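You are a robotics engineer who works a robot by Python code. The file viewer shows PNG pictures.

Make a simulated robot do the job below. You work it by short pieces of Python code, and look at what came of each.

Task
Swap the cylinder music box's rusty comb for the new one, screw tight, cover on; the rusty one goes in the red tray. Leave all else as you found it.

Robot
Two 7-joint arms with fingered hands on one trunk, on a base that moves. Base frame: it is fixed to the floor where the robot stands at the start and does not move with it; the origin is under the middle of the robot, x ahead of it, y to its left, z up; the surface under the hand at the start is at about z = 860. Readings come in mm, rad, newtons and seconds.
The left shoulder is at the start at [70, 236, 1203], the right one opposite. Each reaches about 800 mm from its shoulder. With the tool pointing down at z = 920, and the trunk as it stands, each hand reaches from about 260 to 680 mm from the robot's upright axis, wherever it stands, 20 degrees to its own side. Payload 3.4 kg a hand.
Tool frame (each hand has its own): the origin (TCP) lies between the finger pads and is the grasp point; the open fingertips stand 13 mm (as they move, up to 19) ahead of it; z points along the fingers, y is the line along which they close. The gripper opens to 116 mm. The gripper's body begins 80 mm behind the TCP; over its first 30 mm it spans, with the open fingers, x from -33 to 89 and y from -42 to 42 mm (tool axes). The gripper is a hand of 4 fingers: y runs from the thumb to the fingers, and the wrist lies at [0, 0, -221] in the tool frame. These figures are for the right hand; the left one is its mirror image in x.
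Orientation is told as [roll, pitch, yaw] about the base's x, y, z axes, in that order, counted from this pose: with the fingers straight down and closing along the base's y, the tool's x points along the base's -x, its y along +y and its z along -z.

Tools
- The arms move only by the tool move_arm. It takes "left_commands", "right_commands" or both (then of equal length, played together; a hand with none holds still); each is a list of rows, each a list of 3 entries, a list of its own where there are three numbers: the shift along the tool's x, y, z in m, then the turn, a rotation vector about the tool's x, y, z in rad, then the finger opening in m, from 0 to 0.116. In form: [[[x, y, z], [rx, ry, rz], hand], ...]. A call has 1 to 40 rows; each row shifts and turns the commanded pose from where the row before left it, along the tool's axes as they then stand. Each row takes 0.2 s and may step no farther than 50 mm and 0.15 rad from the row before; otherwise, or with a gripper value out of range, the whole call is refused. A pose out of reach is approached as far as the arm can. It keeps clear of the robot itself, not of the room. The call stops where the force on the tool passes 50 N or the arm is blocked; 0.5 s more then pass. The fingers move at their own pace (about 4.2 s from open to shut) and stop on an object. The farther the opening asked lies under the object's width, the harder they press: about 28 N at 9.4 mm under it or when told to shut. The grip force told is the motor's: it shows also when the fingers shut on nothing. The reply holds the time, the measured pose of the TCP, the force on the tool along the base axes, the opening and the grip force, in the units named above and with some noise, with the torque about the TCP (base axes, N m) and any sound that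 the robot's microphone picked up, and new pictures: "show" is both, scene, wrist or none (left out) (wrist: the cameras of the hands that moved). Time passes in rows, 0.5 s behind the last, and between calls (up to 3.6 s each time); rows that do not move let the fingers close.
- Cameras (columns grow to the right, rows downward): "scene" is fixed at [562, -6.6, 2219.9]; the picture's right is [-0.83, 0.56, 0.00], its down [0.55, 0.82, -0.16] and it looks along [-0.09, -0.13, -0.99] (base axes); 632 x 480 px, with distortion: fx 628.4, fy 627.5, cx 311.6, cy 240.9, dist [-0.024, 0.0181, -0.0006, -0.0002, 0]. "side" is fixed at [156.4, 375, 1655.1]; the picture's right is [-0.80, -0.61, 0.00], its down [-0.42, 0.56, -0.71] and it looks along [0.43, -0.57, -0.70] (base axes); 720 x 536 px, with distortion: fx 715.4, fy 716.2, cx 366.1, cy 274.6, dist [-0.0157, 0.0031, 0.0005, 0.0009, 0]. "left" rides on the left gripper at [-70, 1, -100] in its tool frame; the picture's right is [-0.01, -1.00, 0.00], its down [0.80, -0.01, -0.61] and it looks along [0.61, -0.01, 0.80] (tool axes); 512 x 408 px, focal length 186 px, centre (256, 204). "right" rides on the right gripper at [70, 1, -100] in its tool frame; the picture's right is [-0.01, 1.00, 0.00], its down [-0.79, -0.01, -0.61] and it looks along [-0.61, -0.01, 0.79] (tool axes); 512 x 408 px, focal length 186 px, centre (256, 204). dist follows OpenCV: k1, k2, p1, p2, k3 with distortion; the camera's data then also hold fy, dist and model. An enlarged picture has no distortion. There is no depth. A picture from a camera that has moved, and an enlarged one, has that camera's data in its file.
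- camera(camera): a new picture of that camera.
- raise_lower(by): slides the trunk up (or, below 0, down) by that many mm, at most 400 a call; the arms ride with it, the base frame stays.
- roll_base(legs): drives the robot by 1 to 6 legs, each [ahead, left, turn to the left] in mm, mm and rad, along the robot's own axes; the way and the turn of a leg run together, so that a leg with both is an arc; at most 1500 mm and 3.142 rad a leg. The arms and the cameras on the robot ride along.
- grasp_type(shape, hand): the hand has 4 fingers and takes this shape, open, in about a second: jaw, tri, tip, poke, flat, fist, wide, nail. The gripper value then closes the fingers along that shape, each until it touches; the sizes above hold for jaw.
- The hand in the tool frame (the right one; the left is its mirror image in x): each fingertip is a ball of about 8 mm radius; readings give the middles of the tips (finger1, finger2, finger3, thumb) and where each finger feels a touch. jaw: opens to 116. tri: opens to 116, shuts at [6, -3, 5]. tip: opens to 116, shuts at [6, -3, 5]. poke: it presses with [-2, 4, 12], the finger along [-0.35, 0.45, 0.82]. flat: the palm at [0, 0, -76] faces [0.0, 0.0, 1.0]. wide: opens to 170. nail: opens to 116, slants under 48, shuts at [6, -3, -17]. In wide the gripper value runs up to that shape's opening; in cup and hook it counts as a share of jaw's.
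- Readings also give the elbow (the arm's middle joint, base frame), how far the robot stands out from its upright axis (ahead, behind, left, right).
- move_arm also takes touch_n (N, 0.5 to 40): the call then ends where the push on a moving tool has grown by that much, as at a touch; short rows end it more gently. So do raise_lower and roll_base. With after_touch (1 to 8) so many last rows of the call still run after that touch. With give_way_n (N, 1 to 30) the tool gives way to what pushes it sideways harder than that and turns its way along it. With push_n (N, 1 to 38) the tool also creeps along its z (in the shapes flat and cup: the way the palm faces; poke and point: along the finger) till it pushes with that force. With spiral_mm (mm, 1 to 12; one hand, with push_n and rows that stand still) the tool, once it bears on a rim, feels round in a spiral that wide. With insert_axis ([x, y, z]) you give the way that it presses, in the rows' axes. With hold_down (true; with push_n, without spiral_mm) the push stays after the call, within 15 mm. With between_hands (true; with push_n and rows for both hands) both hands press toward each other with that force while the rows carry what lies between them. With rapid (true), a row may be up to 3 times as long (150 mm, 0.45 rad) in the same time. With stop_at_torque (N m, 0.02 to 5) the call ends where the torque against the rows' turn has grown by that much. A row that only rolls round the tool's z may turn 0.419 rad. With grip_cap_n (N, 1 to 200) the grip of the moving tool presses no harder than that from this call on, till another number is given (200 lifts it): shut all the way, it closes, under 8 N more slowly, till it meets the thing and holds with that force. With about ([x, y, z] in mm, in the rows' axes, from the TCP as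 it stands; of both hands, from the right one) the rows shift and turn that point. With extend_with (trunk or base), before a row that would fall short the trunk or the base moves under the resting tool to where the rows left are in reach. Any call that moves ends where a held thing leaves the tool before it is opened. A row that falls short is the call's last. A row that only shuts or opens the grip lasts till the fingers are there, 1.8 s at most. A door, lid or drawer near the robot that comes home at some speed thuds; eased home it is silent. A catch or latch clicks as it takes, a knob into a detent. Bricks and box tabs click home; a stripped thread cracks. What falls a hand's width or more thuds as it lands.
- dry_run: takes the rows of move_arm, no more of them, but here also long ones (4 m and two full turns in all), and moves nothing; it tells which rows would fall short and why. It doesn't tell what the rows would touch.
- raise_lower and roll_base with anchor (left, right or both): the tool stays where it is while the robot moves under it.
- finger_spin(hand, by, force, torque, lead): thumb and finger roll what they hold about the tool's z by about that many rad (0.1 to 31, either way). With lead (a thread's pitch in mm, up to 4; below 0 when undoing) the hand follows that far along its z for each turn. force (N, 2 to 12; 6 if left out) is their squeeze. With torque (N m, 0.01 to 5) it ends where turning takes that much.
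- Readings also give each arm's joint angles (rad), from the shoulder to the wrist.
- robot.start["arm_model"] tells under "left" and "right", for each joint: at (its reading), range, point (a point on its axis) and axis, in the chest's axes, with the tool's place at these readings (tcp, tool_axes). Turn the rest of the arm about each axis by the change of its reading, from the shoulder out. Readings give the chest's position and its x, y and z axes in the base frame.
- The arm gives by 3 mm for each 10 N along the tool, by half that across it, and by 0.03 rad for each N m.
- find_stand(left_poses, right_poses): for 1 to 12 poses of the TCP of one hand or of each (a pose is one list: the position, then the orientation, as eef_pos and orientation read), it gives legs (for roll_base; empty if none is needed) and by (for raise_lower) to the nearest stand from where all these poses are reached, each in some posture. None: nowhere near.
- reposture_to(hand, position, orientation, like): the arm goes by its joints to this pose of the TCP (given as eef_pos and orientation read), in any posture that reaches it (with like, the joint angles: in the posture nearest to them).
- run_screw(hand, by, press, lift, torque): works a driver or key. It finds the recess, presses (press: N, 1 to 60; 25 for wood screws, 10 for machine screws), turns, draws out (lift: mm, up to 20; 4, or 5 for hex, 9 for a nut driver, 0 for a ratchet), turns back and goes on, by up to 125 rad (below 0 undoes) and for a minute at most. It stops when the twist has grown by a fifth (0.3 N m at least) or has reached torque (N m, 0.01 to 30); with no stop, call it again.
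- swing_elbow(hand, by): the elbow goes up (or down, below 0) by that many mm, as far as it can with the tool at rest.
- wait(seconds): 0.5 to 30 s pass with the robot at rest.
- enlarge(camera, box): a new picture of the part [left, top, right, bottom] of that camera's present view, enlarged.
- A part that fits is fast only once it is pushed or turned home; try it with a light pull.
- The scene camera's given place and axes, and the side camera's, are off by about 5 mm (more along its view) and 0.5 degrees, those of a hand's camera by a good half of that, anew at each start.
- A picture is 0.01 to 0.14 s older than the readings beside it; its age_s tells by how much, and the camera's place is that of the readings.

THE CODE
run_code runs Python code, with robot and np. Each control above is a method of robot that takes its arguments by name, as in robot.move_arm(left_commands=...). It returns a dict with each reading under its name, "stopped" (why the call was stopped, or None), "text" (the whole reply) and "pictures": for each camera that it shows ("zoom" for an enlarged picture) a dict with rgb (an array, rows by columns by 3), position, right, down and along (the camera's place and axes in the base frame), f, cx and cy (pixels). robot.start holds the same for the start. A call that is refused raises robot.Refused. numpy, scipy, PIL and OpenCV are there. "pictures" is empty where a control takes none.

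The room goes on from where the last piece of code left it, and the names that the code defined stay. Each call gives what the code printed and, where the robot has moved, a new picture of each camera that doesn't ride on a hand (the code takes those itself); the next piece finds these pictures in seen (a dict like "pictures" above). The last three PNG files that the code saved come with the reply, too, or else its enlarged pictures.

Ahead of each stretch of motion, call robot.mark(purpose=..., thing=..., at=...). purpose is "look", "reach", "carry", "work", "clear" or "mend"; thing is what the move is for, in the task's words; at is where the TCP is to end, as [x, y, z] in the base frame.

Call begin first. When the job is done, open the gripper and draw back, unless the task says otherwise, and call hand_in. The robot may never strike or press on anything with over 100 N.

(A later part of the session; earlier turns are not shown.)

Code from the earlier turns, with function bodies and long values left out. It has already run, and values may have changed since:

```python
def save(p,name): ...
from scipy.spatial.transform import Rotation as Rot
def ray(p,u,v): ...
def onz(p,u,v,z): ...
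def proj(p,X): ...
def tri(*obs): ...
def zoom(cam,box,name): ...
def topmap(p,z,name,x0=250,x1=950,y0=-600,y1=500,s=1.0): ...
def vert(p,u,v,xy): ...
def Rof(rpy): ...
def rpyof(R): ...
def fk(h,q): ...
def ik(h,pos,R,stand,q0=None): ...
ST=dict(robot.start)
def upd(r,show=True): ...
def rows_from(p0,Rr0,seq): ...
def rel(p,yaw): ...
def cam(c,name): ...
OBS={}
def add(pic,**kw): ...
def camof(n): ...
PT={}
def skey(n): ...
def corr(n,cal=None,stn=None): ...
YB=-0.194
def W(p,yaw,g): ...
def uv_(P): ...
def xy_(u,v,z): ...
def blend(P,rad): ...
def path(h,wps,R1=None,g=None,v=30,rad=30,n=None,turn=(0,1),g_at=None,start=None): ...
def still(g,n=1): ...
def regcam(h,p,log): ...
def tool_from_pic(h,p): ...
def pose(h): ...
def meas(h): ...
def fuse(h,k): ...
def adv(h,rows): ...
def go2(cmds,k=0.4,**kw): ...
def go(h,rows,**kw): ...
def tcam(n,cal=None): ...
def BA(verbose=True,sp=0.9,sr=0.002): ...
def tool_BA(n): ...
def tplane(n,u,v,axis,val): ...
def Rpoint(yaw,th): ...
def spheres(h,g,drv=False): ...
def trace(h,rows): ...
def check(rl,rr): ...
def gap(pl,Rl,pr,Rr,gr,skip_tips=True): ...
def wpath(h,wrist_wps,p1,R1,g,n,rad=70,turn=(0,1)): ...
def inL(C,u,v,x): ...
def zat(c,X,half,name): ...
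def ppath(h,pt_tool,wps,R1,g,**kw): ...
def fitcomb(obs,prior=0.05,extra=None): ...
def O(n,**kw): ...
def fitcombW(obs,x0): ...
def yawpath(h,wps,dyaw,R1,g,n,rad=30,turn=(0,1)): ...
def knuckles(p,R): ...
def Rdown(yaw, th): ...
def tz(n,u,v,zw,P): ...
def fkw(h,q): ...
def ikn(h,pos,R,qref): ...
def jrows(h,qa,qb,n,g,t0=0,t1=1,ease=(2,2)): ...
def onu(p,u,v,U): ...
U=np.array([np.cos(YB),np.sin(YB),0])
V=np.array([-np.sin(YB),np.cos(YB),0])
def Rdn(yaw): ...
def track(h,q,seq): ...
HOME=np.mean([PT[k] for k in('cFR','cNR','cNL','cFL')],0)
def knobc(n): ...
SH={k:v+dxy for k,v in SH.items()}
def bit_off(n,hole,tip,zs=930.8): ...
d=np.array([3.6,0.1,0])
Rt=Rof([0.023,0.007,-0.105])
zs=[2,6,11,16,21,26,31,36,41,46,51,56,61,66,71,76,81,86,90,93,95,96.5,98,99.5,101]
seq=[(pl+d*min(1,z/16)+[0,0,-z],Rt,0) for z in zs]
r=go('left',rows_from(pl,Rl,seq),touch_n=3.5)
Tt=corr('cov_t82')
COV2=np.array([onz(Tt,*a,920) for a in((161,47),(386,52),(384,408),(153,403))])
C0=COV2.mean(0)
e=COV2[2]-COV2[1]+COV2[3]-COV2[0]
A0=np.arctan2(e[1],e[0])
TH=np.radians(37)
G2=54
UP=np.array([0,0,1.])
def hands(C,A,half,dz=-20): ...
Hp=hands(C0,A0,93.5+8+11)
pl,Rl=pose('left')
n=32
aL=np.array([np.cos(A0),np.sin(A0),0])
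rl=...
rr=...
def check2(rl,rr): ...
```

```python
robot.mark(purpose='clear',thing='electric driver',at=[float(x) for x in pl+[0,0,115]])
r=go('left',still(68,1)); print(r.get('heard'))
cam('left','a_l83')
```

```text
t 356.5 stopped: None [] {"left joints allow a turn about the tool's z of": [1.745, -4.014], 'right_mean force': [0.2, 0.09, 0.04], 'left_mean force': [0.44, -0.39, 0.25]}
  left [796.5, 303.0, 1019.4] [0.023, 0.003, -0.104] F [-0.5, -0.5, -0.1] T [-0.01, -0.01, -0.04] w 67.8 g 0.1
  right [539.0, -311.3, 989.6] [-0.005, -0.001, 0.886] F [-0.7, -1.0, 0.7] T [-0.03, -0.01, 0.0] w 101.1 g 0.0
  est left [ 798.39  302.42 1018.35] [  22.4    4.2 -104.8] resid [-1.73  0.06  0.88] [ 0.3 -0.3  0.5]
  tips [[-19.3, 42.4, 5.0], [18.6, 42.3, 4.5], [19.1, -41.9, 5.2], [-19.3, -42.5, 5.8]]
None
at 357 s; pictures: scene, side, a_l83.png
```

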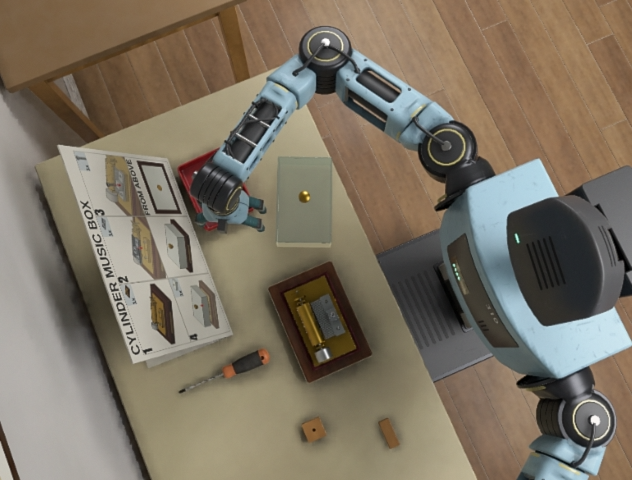

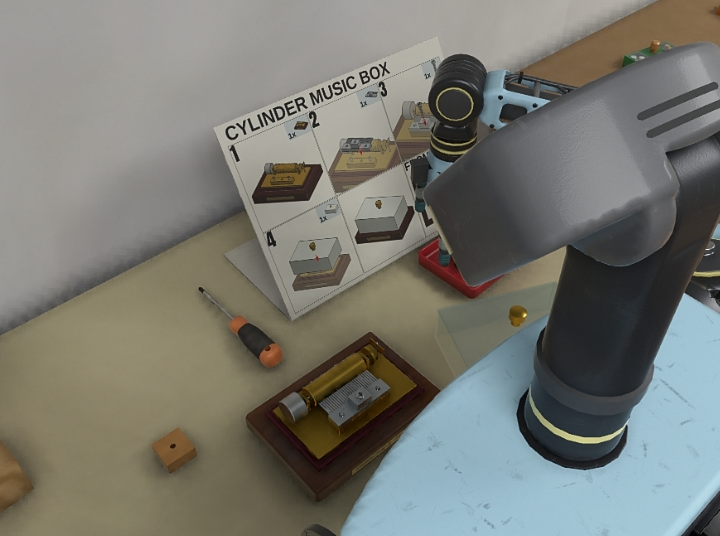

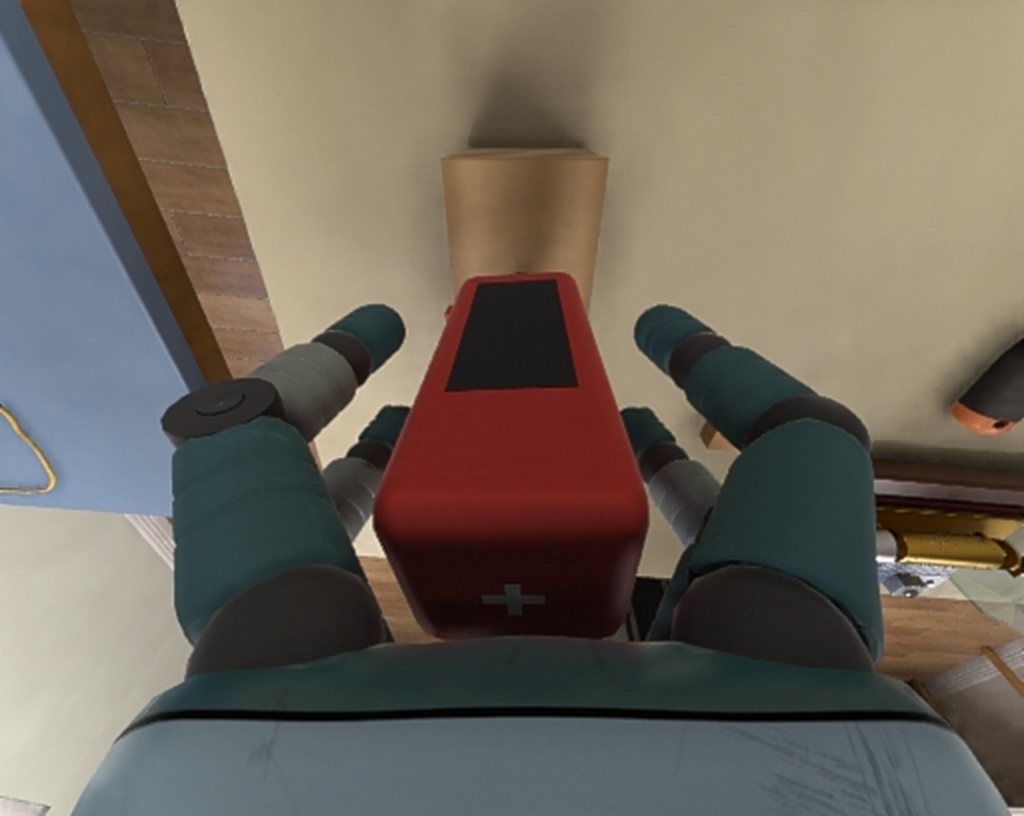

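```python
fuse('left',0.7); fuse('right',0.8)
pl,Rl=pose('left'); pr,Rq=pose('right'); n=32
rl=path('left',[pl+[0,0,125],Hp['left'][0]+[0,0,85]+10*aL,Hp['left'][0]],Hp['left'][1],g=G2,n=n,rad=40,turn=(0.2,0.85),g_at=lambda s:68 if s<150 else G2)
rr=still(102,6)+path('right',[Hp['right'][0]+[0,0,75]-10*aL,Hp['right'][0]],Hp['right'][1],g=G2,n=n-6,rad=40,turn=(0,0.8))
mx=max(np.linalg.norm(x[1]) for x in rl+rr); t=robot.dry_run(left_commands=rl,right_commands=rr)['text']; print(mx,t[:60])
if mx<0.15 and t.startswith('every'):
    robot.mark(purpose='mend',thing='cover',at=[float(x) for x in Hp['left'][0]])
    r=go2({'left':rl,'right':rr},k=0.7,grip_cap_n=200); print(ST['left_joint angles'],ST['right_joint angles'])
    cam('left','a_l84'); cam('right','a_r84'); zoom('scene',[215,110,415,290],'cov_t84')
```

```text
est left [ 797.67  302.44 1018.72] [  22.6    4.1 -104.6] resid [-1.04  0.04  0.53] [ 0.2 -0.2  0.3]
  est right [ 539.97 -311.69  988.83] [ -3.9   0.4 885.5] resid [-2.32  1.4   1.36] [-1.3 -3.3  0.5]
0.13075459128609968 every row is in reach
left fingertips at the last pose, as n
t 364.1 stopped: None [] {"left joints allow a turn about the tool's z of": [2.269, -4.363], "right joints allow a turn about the tool's z of": [5.061, -1.571]}
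  left [443.1, -200.4, 924.1] [-0.645, 0.0, -0.61] F [0.5, 0.1, -0.4] T [-0.02, 0.03, 0.01] w 54.2 g 0.0
  right [340.9, -346.2, 925.5] [0.65, 0.001, -0.608] F [-0.4, 0.5, 0.0] T [0.0, 0.02, 0.02] w 54.3 g 0.0
  est left [ 441.49 -201.17  924.22] [-644.2    0.7 -610.7] resid [ 1.37  2.15 -0.63] [ 2.4 -0.4  0.7]
  tips [[-19.1, 34.9, 4.0], [18.5, 34.8, 3.6], [19.8, -35.1, 4.0], [-19.1, -35.0, 4.5]]
  est right [ 340.71 -346.18  925.14] [ 649.     1.1 -609.9] resid [ 0.46 -0.84  0.69] [ 4.7 -1.4  1.8]
  tips [[19.4, 34.3, 4.0], [-18.7, 35.0, 4.8], [-18.8, -35.7, 3.7], [18.2, -34.8, 3.8]]
[1.292, -0.093, -1.595, 1.354, -1.47, 0.97, -0.651] [1.173, 2.168, -1.691, 2.117, 2.285, -0.965, -1.625]
at 364 s; pictures: scene, side, a_l84.png, a_r84.png, cov_t84.png
```

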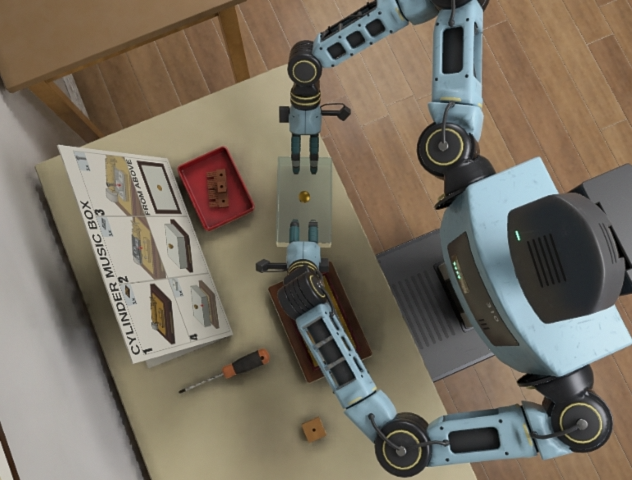

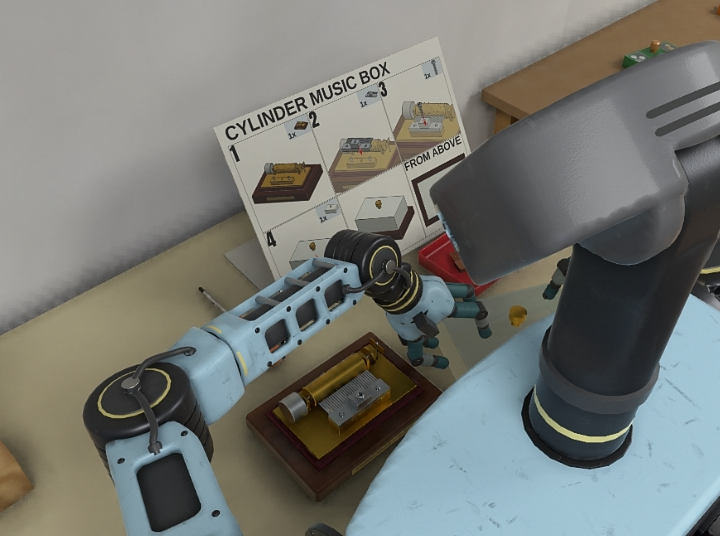

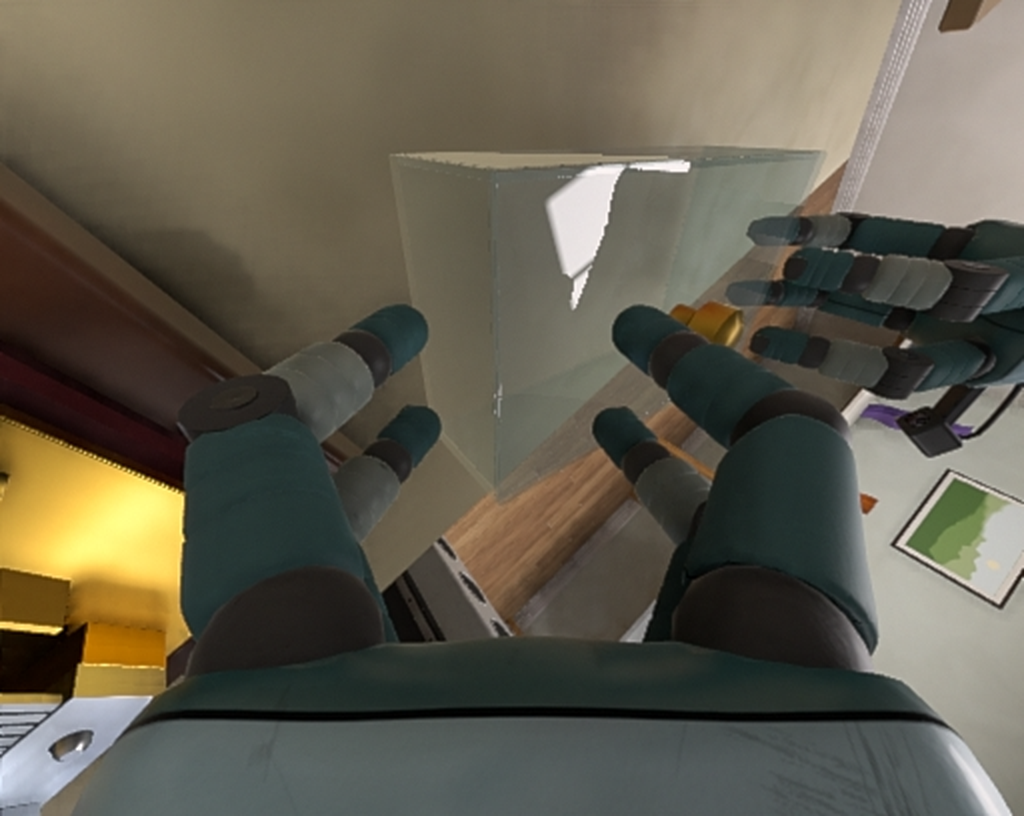

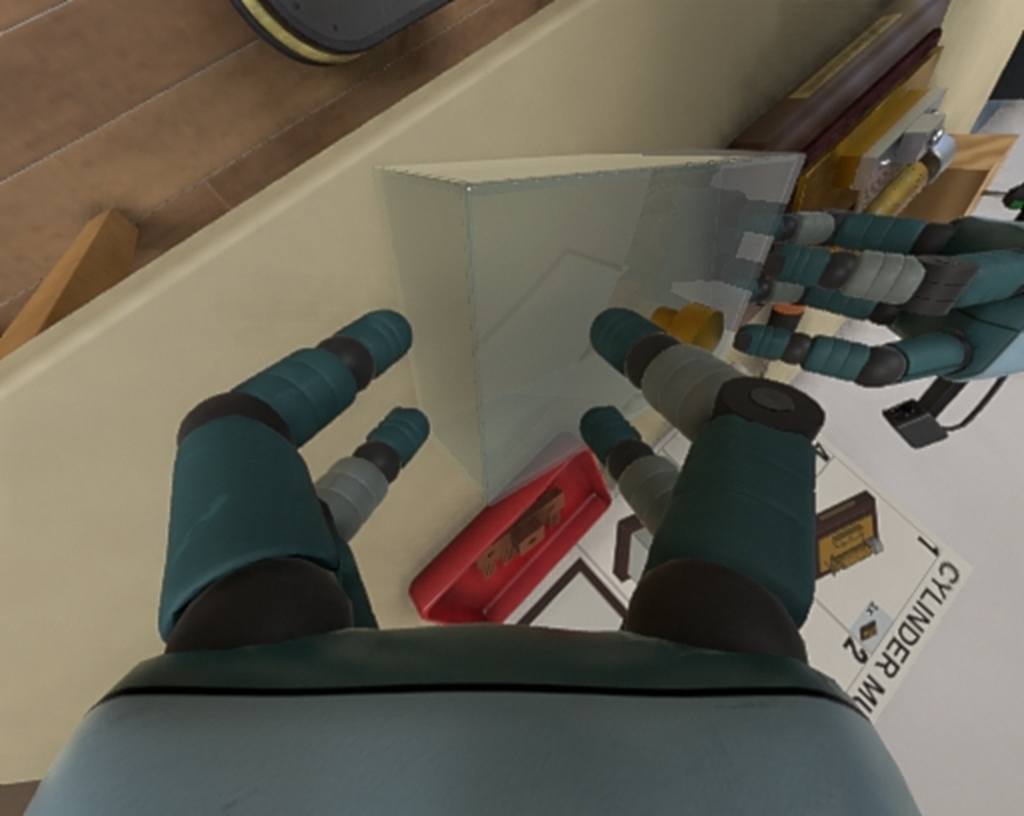

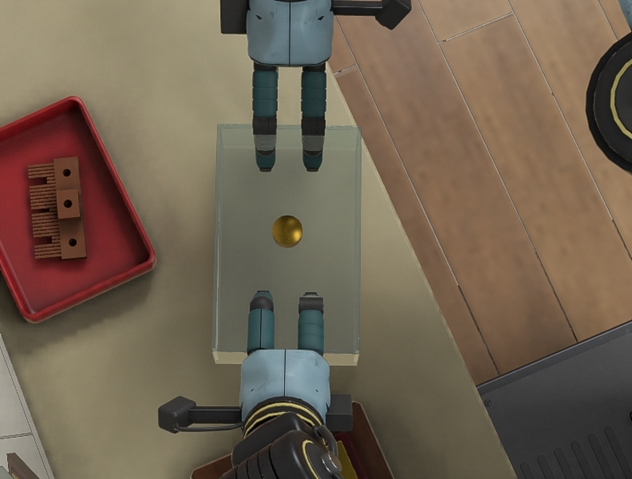

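```python
pl,Rl=pose('left'); pr,Rq=pose('right'); ds=[2,5.5,9,11.5,13.5,15.5,17.5]
rl=rows_from(pl,Rl,[(pl-aL*d,Rl,G2) for d in ds]); rr=rows_from(pr,Rq,[(pr+aL*d,Rq,G2) for d in ds])
r=go2({'left':rl,'right':rr},k=0.3,touch_n=9)
print('squeeze',np.dot(r['left_ft_force'],aL),np.dot(r['right_ft_force'],aL))
cam('left','a_l85'); cam('right','a_r85'); zoom('scene',[215,110,415,290],'cov_t85')
```

```text
t 366.2 stopped: None [] {"left joints allow a turn about the tool's z of": [2.269, -3.665], 'left_touch': [[-19.2, 31.9, 9.2], [18.7, 32.8, 8.9], None, None], 'right_touch': [None, None, [-19.0, -30.4, 7.8], [18.9, -30.9, 8.2]], "right joints allow a turn about the tool's z of": [4.887, -1.571]}
  left [434.0, -214.0, 924.8] [-0.639, 0.002, -0.609] F [4.5, 5.9, 2.5] T [0.22, -0.11, 0.02] w 55.9 g 0.0
  right [349.9, -332.8, 924.7] [0.641, -0.002, -0.611] F [-4.6, -6.5, 0.7] T [-0.17, 0.11, -0.01] w 52.8 g 5.3
  est left [ 432.03 -215.11  924.49] [-642.2    1.3 -610.3] resid [1.92 1.31 0.91] [ 6.4 -2.4  1.6]
  tips [[-19.2, 36.4, 5.2], [18.5, 36.5, 4.9], [19.8, -35.1, 4.0], [-19.1, -35.0, 4.5]]
  est right [ 350.32 -332.25  924.93] [ 646.8    0.3 -610.1] resid [-1.45 -1.36 -0.69] [-7.6  2.1 -0.6]
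  tips [[19.6, 30.4, 4.4], [-19.2, 30.0, 4.1], [-18.5, -35.6, 3.6], [18.5, -35.7, 3.9]]
squeeze 7.41419187509102 -7.962952807365889
at 366 s; pictures: scene, side, a_l85.png, a_r85.png, cov_t85.png
```

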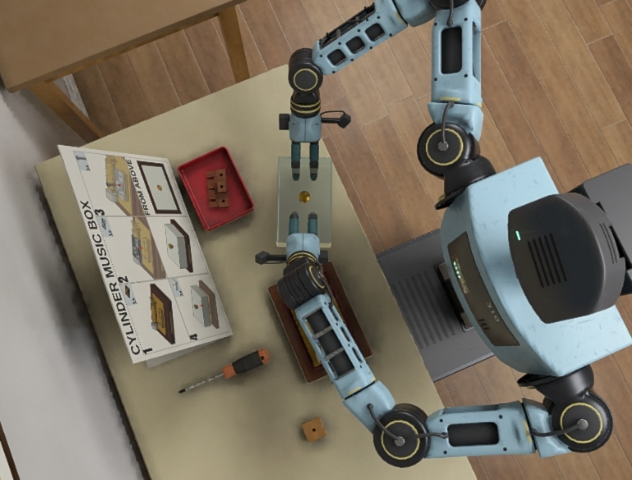

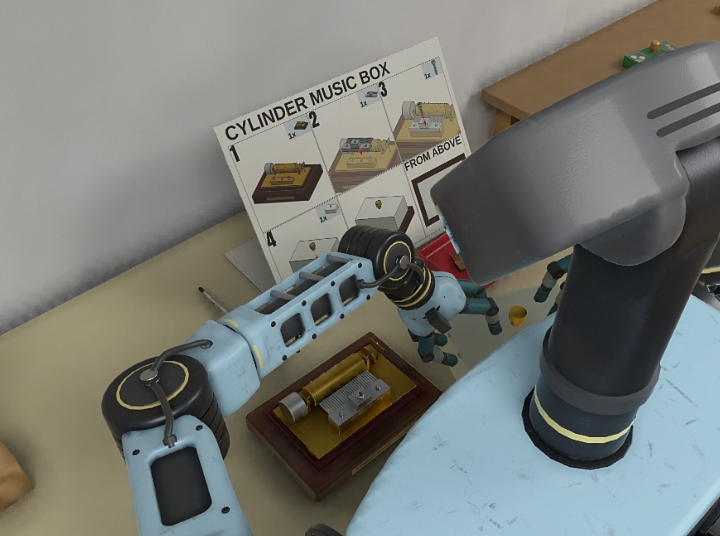

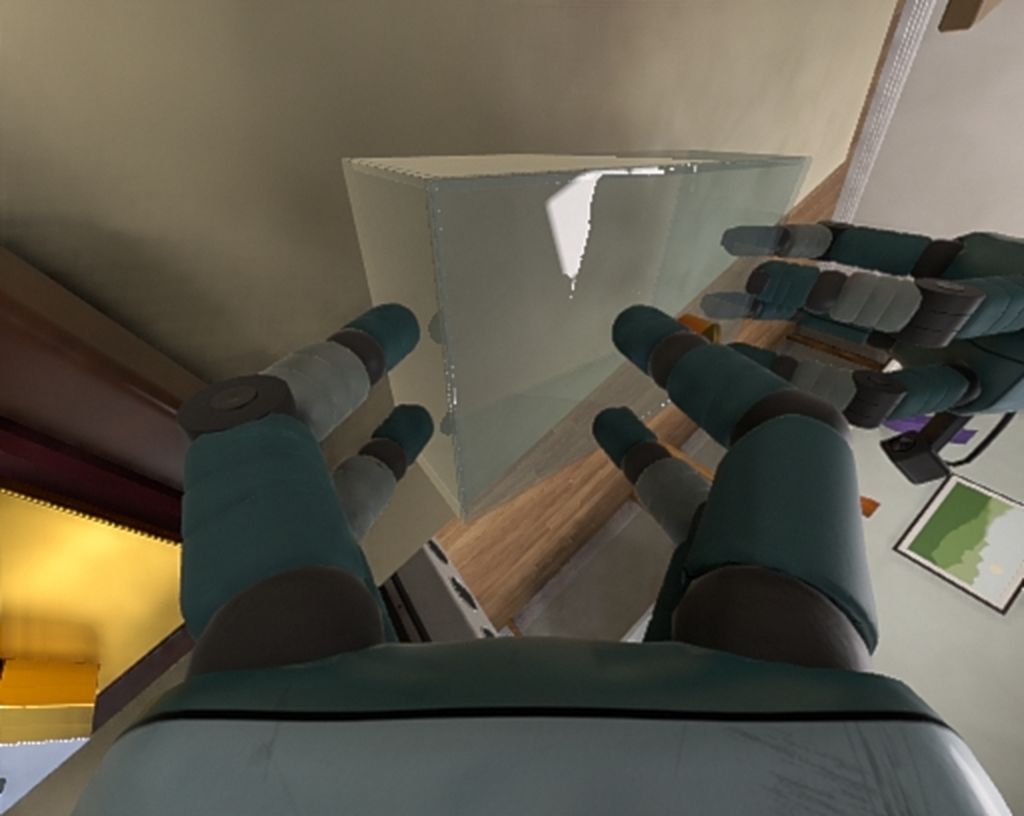

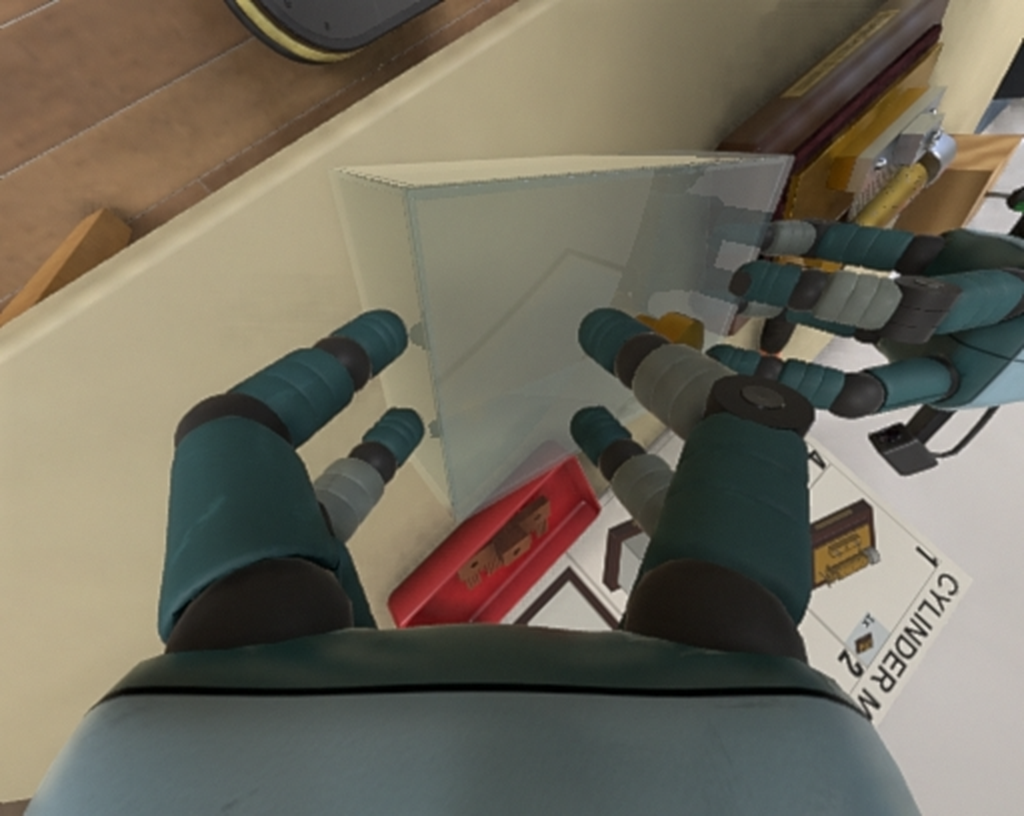

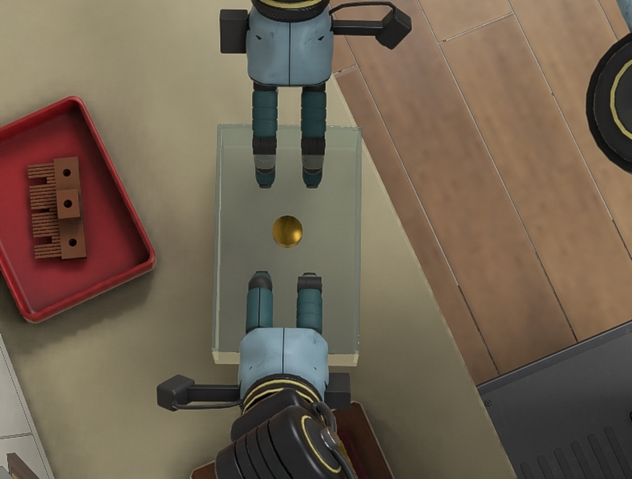

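```python
def rigid(Cc,Ac,seq,dsq=0):
    # seq: list of (centre, angle) of the cover; both hands follow rigidly; dsq: extra inward mm per hand, over the first two rows
    out={}
    for h,s in(('left',1),('right',-1)):
        p,R=pose(h); q=[]
        for i,(C,A) in enumerate(seq):
            Rz=Rot.from_euler('z',A-Ac).as_matrix(); a=np.array([np.cos(A),np.sin(A),0])
            q.append((C+Rz@(p-Cc)-s*a*dsq*min(1,(i+1)/2),Rz@R,G2))
        out[h]=rows_from(p,R,q)
    return out
robot.mark(purpose='carry',thing='cover',at=[float(x) for x in hands(HOME,YB+np.pi/2,95)['left'][0]])
seq=[(C0+U*u+UP*z,A0) for u,z in((0,1),(0,4),(1.5,8),(5,11),(10,12),(14,12),(15,12))]
r=go2(rigid(C0,A0,seq,dsq=1.7),k=0.15); Cc=seq[-1][0]; Ac=A0
print('squeeze',np.dot(r['left_ft_force'],aL),np.dot(r['right_ft_force'],aL))
cam('left','a_l86'); cam('right','a_r86'); zoom('scene',[215,110,415,290],'cov_t86')
```

```text
t 368.2 stopped: None [] {"left joints allow a turn about the tool's z of": [2.269, -4.189], 'left_touch': [[-18.7, 30.1, 8.6], [18.7, 29.4, 8.4], None, None], 'right_touch': [None, None, [-19.3, -35.3, 8.1], [19.6, -33.8, 8.2]], "right joints allow a turn about the tool's z of": [4.887, -1.571]}
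  left [447.5, -218.7, 935.4] [-0.634, 0.002, -0.609] F [5.7, 8.2, -1.0] T [0.2, -0.15, 0.01] w 54.1 g 0.1
  right [364.4, -336.0, 937.9] [0.639, 0.002, -0.61] F [-5.7, -7.8, -1.4] T [-0.18, 0.16, 0.01] w 55.9 g 2.9
  est left [ 446.06 -219.24  936.36] [-641.     1.5 -610.2] resid [ 1.93  0.98 -0.91] [ 7.4 -3.5  0.5]
  tips [[-18.7, 35.1, 5.3], [19.1, 35.5, 5.6], [19.8, -35.1, 4.0], [-19.1, -35.0, 4.5]]
  est right [ 365.77 -334.16  937.02] [ 645.6    0.5 -610.1] resid [-1.63 -2.73  0.57] [-5.9  5.8  0.1]
  tips [[19.6, 30.4, 4.4], [-18.6, 31.2, 4.5], [-19.3, -38.6, 4.5], [19.5, -38.7, 4.0]]
squeeze 9.986420437808281 -9.65883655008737
at 368 s; pictures: scene, side, a_l86.png, a_r86.png, cov_t86.png
```

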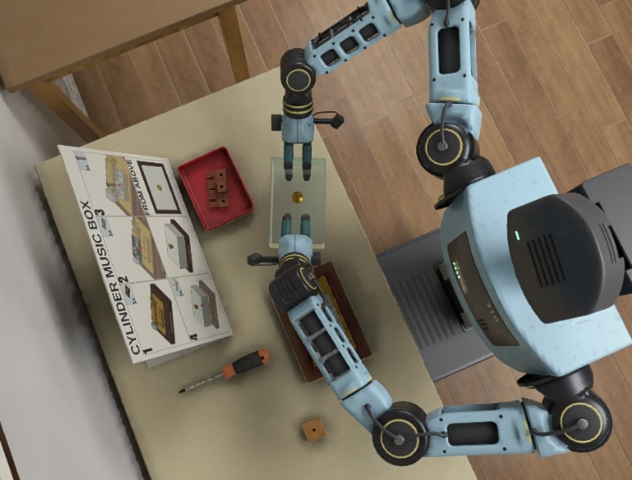

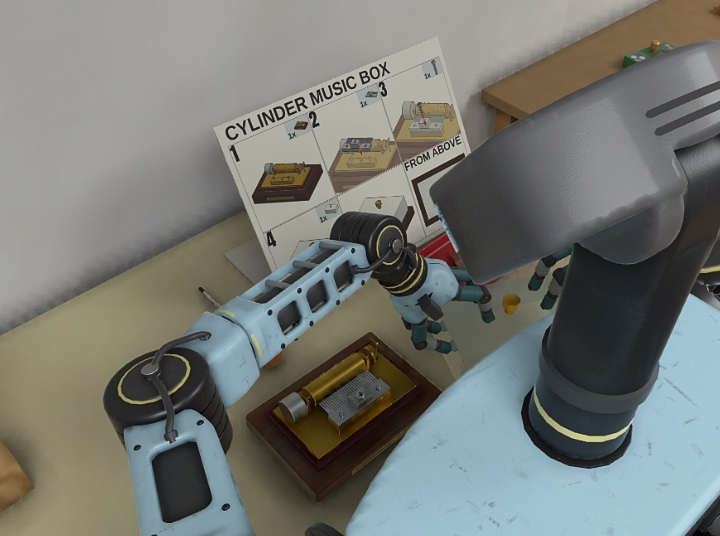

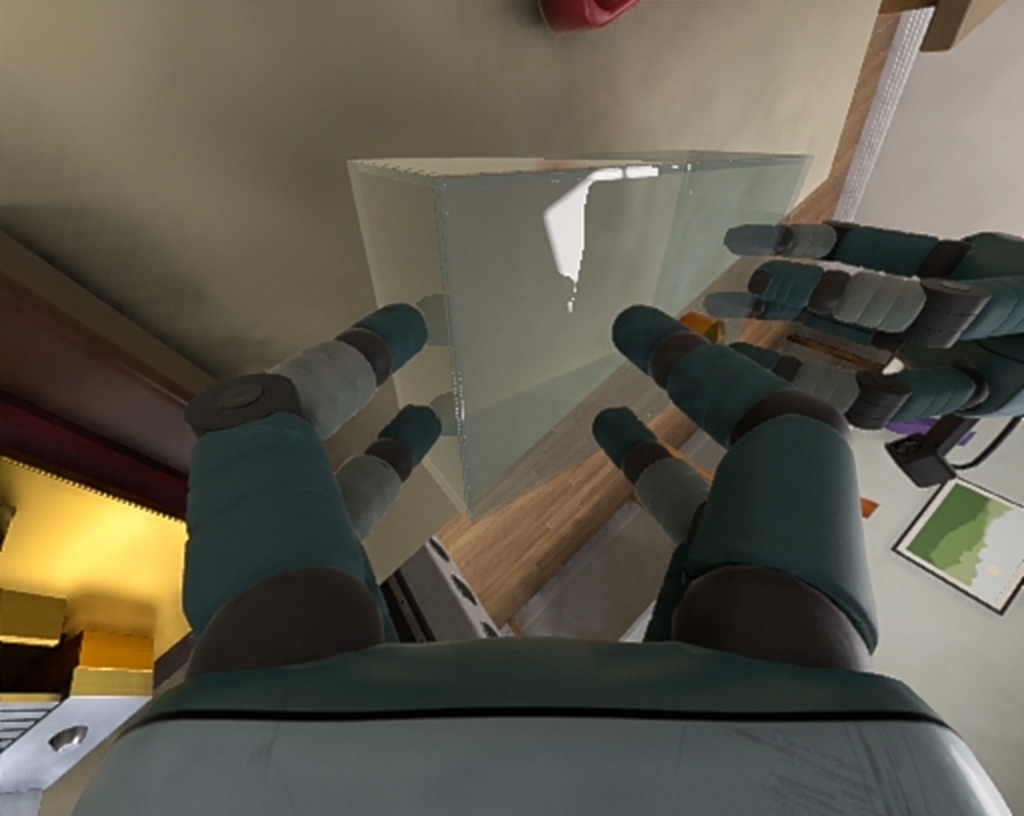

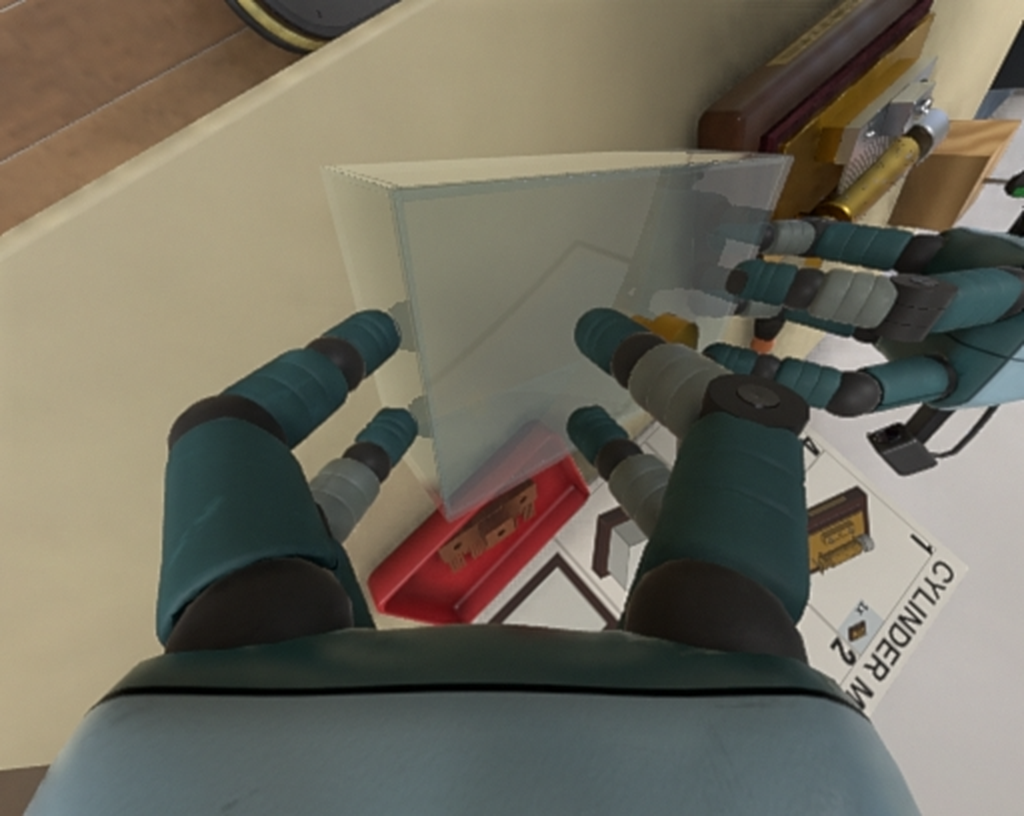

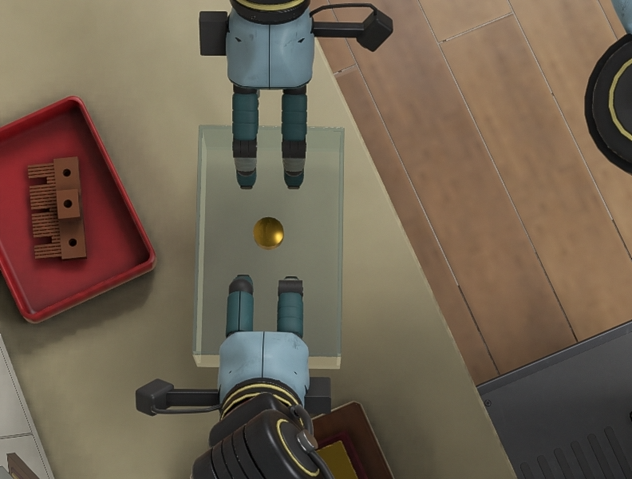

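```python
Tt=corr('cov_t86'); Cq=np.array([onz(Tt,*a,932) for a in((198,125),(344,128),(342,358),(193,355))]); print(uv_(Cq.mean(0)),uv_(Cc),uv_(onz(Tt,269,232,956)))
A1=YB+np.pi/2; off=-2.3*aL; Cc2=Cc+off
def cpath(Cs,wps,As,Ae,n,rad=22,turn=(0.15,0.8)):
    C=blend([Cs]+wps,rad); s=np.r_[0,np.cumsum(np.linalg.norm(np.diff(C,axis=0),axis=1))]
    k=np.arange(n)+0.5; w=np.minimum(1,np.minimum(k,n-k)/4.0); fr=np.cumsum(w)/w.sum(); seq=[]
    for f in fr:
        t=np.clip((f-turn[0])/(turn[1]-turn[0]),0,1); t=t*t*(3-2*t)
        seq.append((np.array([np.interp(f*s[-1],s,C[:,i]) for i in range(3)]),As+(Ae-As)*t))
    return seq
hz=lambda P,z:np.array([P[0],P[1],z])
seq=cpath(Cc2,[hz(Cc2+12*U,1022),hz(HOME,1022),hz(HOME,966)],Ac,A1,32)
cm=rigid(Cc2,Ac,seq)
for (C,A),(pl_,Rl_,_),(pr_,Rr2,_) in zip(seq,trace('left',cm['left']),trace('right',cm['right'])): print(uv_(C).round(),round(A,2),np.linalg.norm(pl_-221*Rl_[:,2]-SH['left']).round(),np.linalg.norm(pr_-221*Rr2[:,2]-SH['right']).round())
for h in cm: print(track(h,np.array(ST[h+'_joint angles']),trace(h,cm[h]))[3::4].round(2))
print(robot.dry_run(left_commands=cm['left'],right_commands=cm['right'])['text'][:200])
```

```text
[ 451.13 -194.34  932.  ] [ 450.98 -193.71  932.  ] [ 450.72 -194.91  956.  ]
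[ 450. -196.  934.] 0.96 506.0 330.0
[ 451. -196.  939.] 0.96 505.0 329.0
[ 452. -196.  947.] 0.96 505.0 328.0
[ 454. -196.  959.] 0.96 504.0 326.0
[ 455. -196.  972.] 0.96 504.0 325.0
[ 457. -196.  986.] 0.96 504.0 324.0
[ 459. -196.  999.] 0.96 504.0 324.0
[ 461. -192. 1012.] 0.97 501.0 323.0
[ 464. -182. 1019.] 0.99 492.0 319.0
[ 467. -168. 1022.] 1.01 481.0 313.0
[ 469. -155. 1022.] 1.03 468.0 309.0
[ 472. -142. 1022.] 1.06 455.0 305.0
[ 474. -128. 1022.] 1.09 442.0 302.0
[ 477. -115. 1022.] 1.12 429.0 301.0
[ 479. -101. 1022.] 1.16 416.0 300.0
[ 481.  -88. 1022.] 1.19 403.0 300.0
[ 484.  -75. 1022.] 1.23 391.0 300.0
[ 486.  -61. 1022.] 1.26 379.0 301.0
[ 488.  -48. 1022.] 1.29 368.0 302.0
[ 491.  -34. 1022.] 1.32 358.0 303.0
[ 493.  -21. 1022.] 1.34 348.0 305.0
[ 496.   -8. 1022.] 1.36 340.0 306.0
[ 498.    6. 1022.] 1.37 334.0 306.0
[ 500.   19. 1022.] 1.38 329.0 306.0
[ 503.   32. 1021.] 1.38 325.0 306.0
[ 505.   45. 1017.] 1.38 323.0 306.0
[ 507.   53. 1007.] 1.38 322.0 307.0
[507.  54. 993.] 1.38 322.0 307.0
[507.  54. 981.] 1.38 324.0 309.0
[507.  54. 973.] 1.38 325.0 310.0
[507.  54. 968.] 1.38 325.0 311.0
[507.  54. 966.] 1.38 326.0 311.0
[[ 1.35 -0.17 -1.53  1.25 -1.42  1.04 -0.66]
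 [ 1.44 -0.16 -1.46  1.27 -1.37  1.12 -0.62]
 [ 1.46  0.06 -1.46  1.55 -1.41  1.09 -0.46]
 [ 1.47  0.29 -1.47  1.82 -1.49  1.04 -0.27]
 [ 1.47  0.51 -1.48  2.03 -1.54  1.02 -0.13]
 [ 1.46  0.71 -1.46  2.15 -1.52  1.02 -0.15]
 [ 1.39  0.84 -1.48  2.18 -1.52  0.98 -0.28]
 [ 1.35  0.84 -1.53  2.17 -1.58  0.93 -0.3 ]]
[[ 1.17  2.14 -1.54  2.15  2.28 -1.03 -1.47]
 [ 1.2   2.16 -1.38  2.16  2.32 -1.16 -1.37]
 [ 1.19  2.06 -1.29  2.24  2.29 -1.15 -1.25]
 [ 1.17  1.88 -1.23  2.26  2.22 -1.15 -1.15]
 [ 1.17  1.65 -1.18  2.25  2.13 -1.17 -1.03]
 [ 1.2   1.44 -1.18  2.24  2.03 -1.18 -0.87]
 [ 1.16  1.31 -1.23  2.23  1.89 -1.1  -0.78]
 [ 1.11  1.31 -1.27  2.22  1.84 -1.04 -0.81]]
every row is in reach
left fingertips at the last pose, as now bent (base frame): [[544.0, 47.0, 943.0], [507.0, 54.0, 943.0], [496.0, 0.0, 986.0], [533.0, -8.0, 985.0]]
right fingertips at the last p
at 368 s; pictures: scene, side
```

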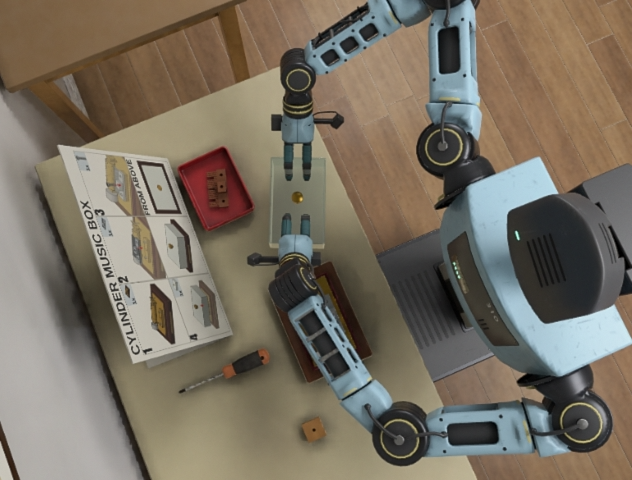

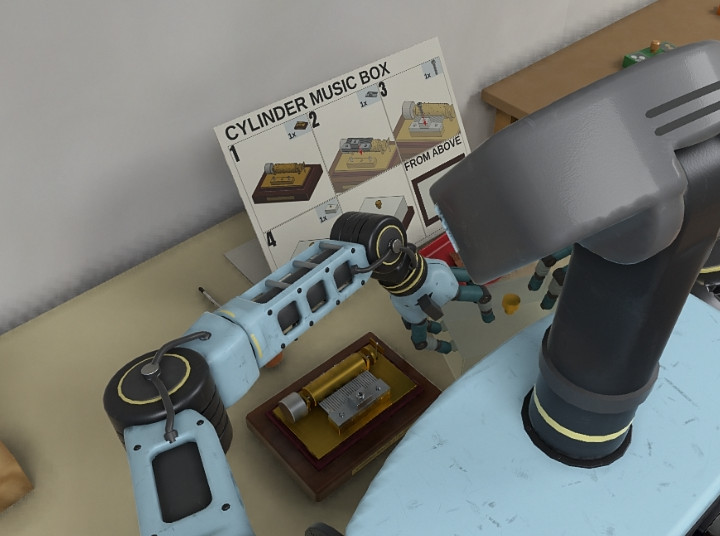

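```python
Cc2=Cc-1.0*aL
seq=cpath(Cc2,[hz(Cc2+12*U,1022),hz(HOME,1022),hz(HOME,966)],Ac,A1,32)
r=go2(rigid(Cc2,Ac,seq),k=0.1); Cc,Ac=seq[-1]
print('squeeze',np.dot(r['left_ft_force'],V),np.dot(r['right_ft_force'],V))
cam('left','a_l87'); cam('right','a_r87'); zoom('scene',[250,250,400,395],'cov_t87')
```

```text
t 375.3 stopped: None [] {"left joints allow a turn about the tool's z of": [2.618, -3.316], 'left_touch': [[-18.4, 30.9, 7.7], [18.7, 31.7, 7.7], None, None], 'right_touch': [None, None, [-19.0, -33.3, 7.8], [18.1, -33.9, 8.1]], "right joints allow a turn about the tool's z of": [3.84, -2.094]}
  left [522.2, 27.7, 970.9] [-0.635, 0.003, -0.193] F [1.6, 9.7, -2.0] T [0.27, -0.05, 0.02] w 54.5 g 0.1
  right [495.9, -114.0, 972.4] [0.631, 0.0, -0.198] F [-1.9, -10.1, -1.1] T [-0.25, 0.08, 0.05] w 53.8 g 1.2
  est left [521.8   26.08 970.33] [-640.5    1.6 -193. ] resid [ 0.16  2.06 -0.23] [5.3 0.3 0.3]
  tips [[-18.9, 36.2, 5.0], [19.1, 35.5, 5.6], [19.8, -35.1, 4.0], [-19.1, -35.0, 4.5]]
  est right [ 495.02 -111.93  971.1 ] [ 644.1    0.5 -193.4] resid [ 0.81 -2.05  0.87] [-14.8   2.7  -4.9]
  tips [[19.6, 27.2, 3.8], [-18.3, 28.0, 3.9], [-18.5, -38.4, 3.3], [19.1, -37.7, 4.7]]
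squeeze 9.826493796542971 -10.276825791926287
at 375 s; pictures: scene, side, a_l87.png, a_r87.png, cov_t87.png
```

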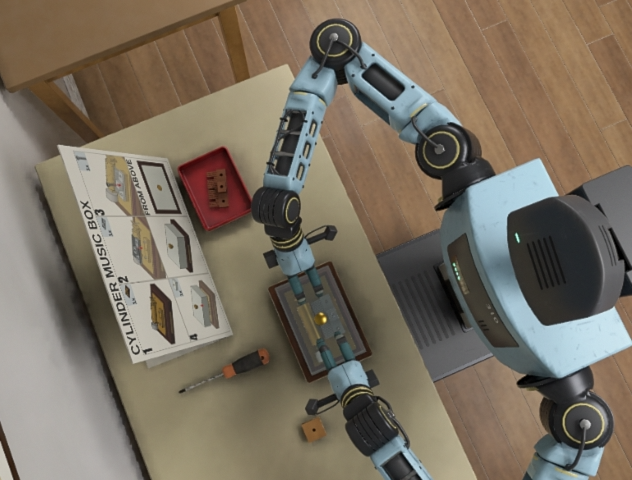

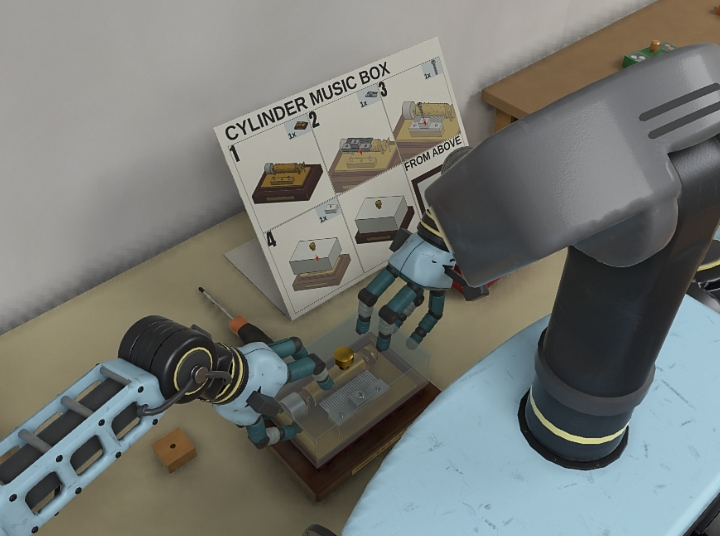

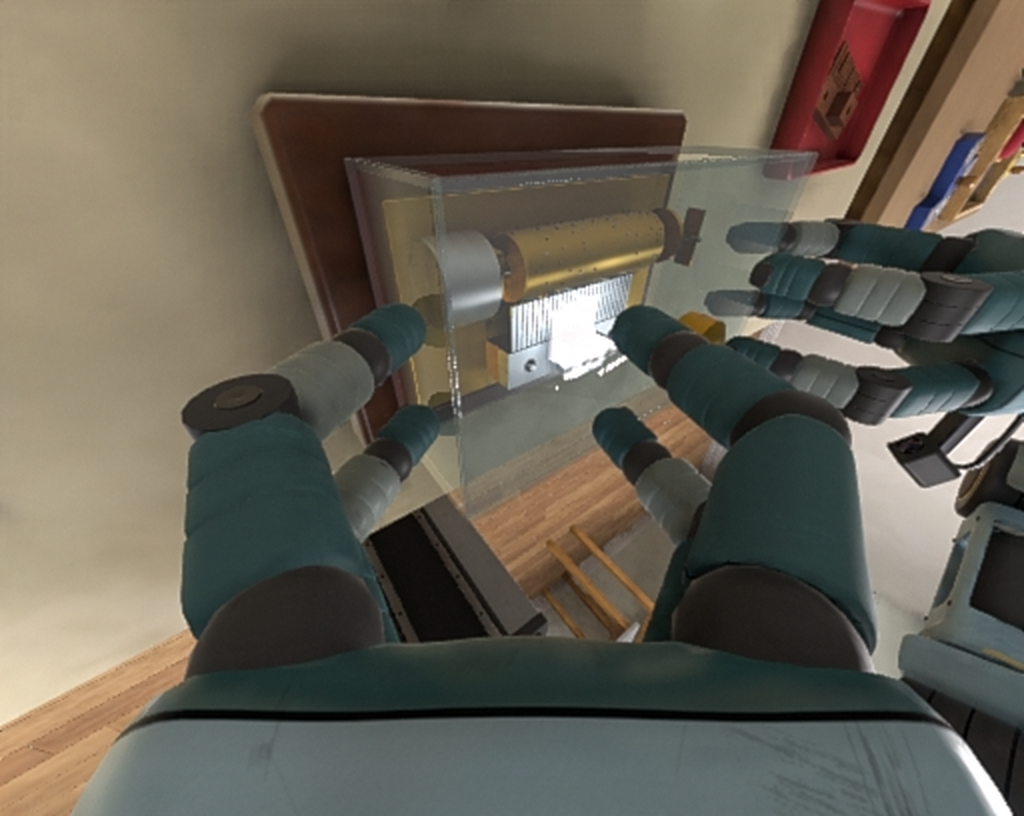

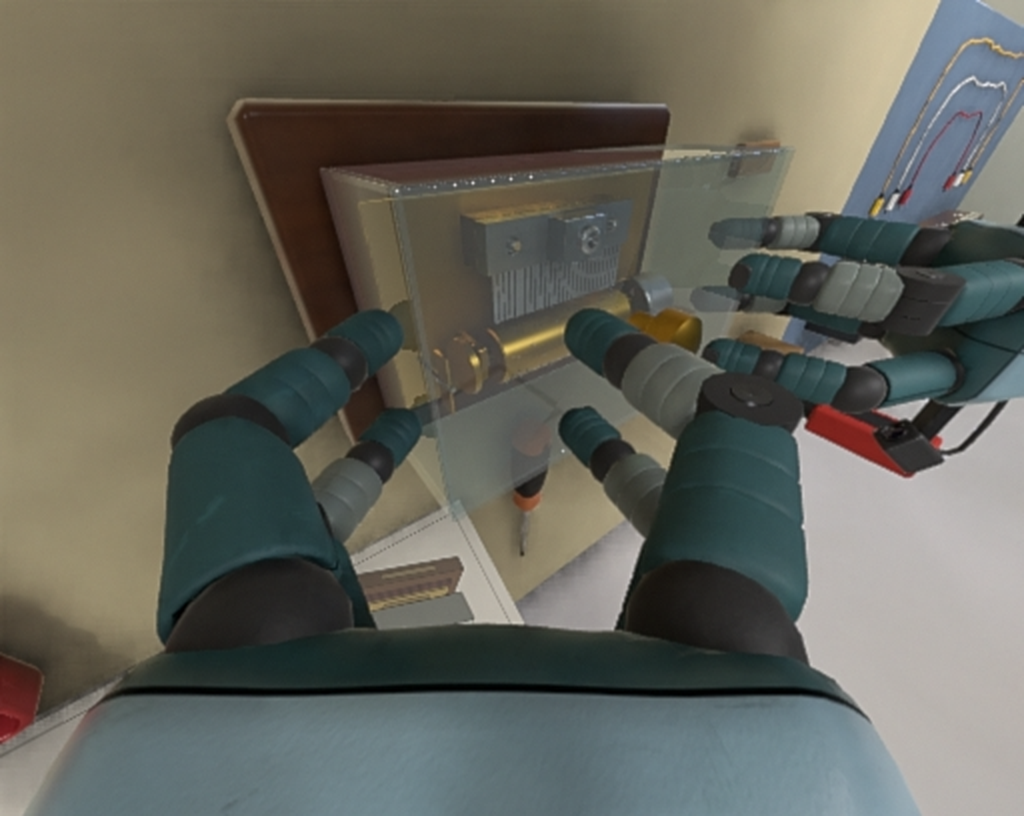

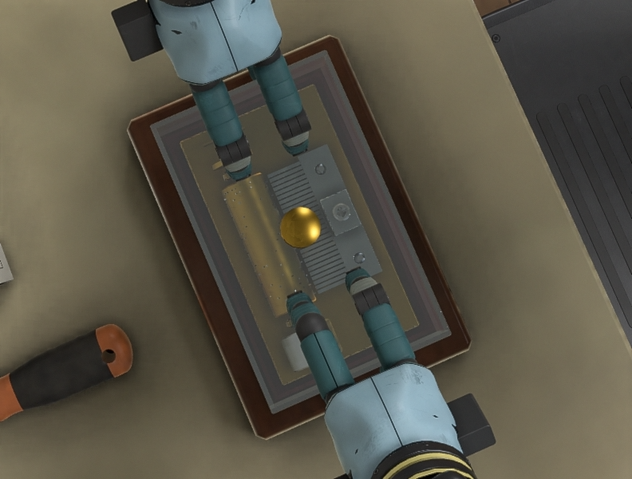

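```python
zoom('side',[270,330,450,465],'cov_s87'); zoom('left',[155,60,245,132],'cor_l87'); zoom('right',[140,62,230,134],'cor_r87')
Tt=corr('cov_t87'); Cq=np.array([onz(Tt,*a,965) for a in((150,125),(326,50),(452,335),(273,414))])
print([uv_(c).round(1) for c in Cq]); print([uv_(PT[k]).round(1) for k in('cFR','cNR','cNL','cFL')]); print(uv_(Cq.mean(0)),uv_(onz(Tt,300.5,227,989)),uv_(HOME))
print({k:v for k,v in OBS.items() if k[1] in('cFR','cNR','cNL','cFL','knob')})
```

```text
[array([566.3, -38.6, 965. ]), array([449.6, -38.6, 965. ]), array([448.8, 148.7, 965. ]), array([565.5, 148.9, 965. ])]
[array([564.5, -38.6, 950.6]), array([449. , -38.4, 950.6]), array([448.1, 147. , 950.6]), array([565.1, 146.8, 950.6])]
[507.54  55.09 965.  ] [507.55  54.92 989.  ] [506.68  54.2  950.62]
{('box_s0', 'knob'): (268, 133), ('box_t0', 'knob'): (314, 263), ('box_l0', 'knob'): (406, 198), ('box_r1', 'knob'): (307, 322), ('box_s1', 'cFR'): (411, 31), ('box_s1', 'cNR'): (568, 160), ('box_s1', 'cNL'): (274, 380), ('box_s1', 'cFL'): (119, 218), ('box_t1', 'cNR'): (344, 55), ('box_t1', 'cNL'): (471, 344), ('box_t1', 'cFL'): (289, 423), ('box_t1', 'cFR'): (165, 130), ('box_r2', 'knob'): (244, 204)}
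at 375 s; pictures: cov_s87.png, cor_l87.png, cor_r87.png
```

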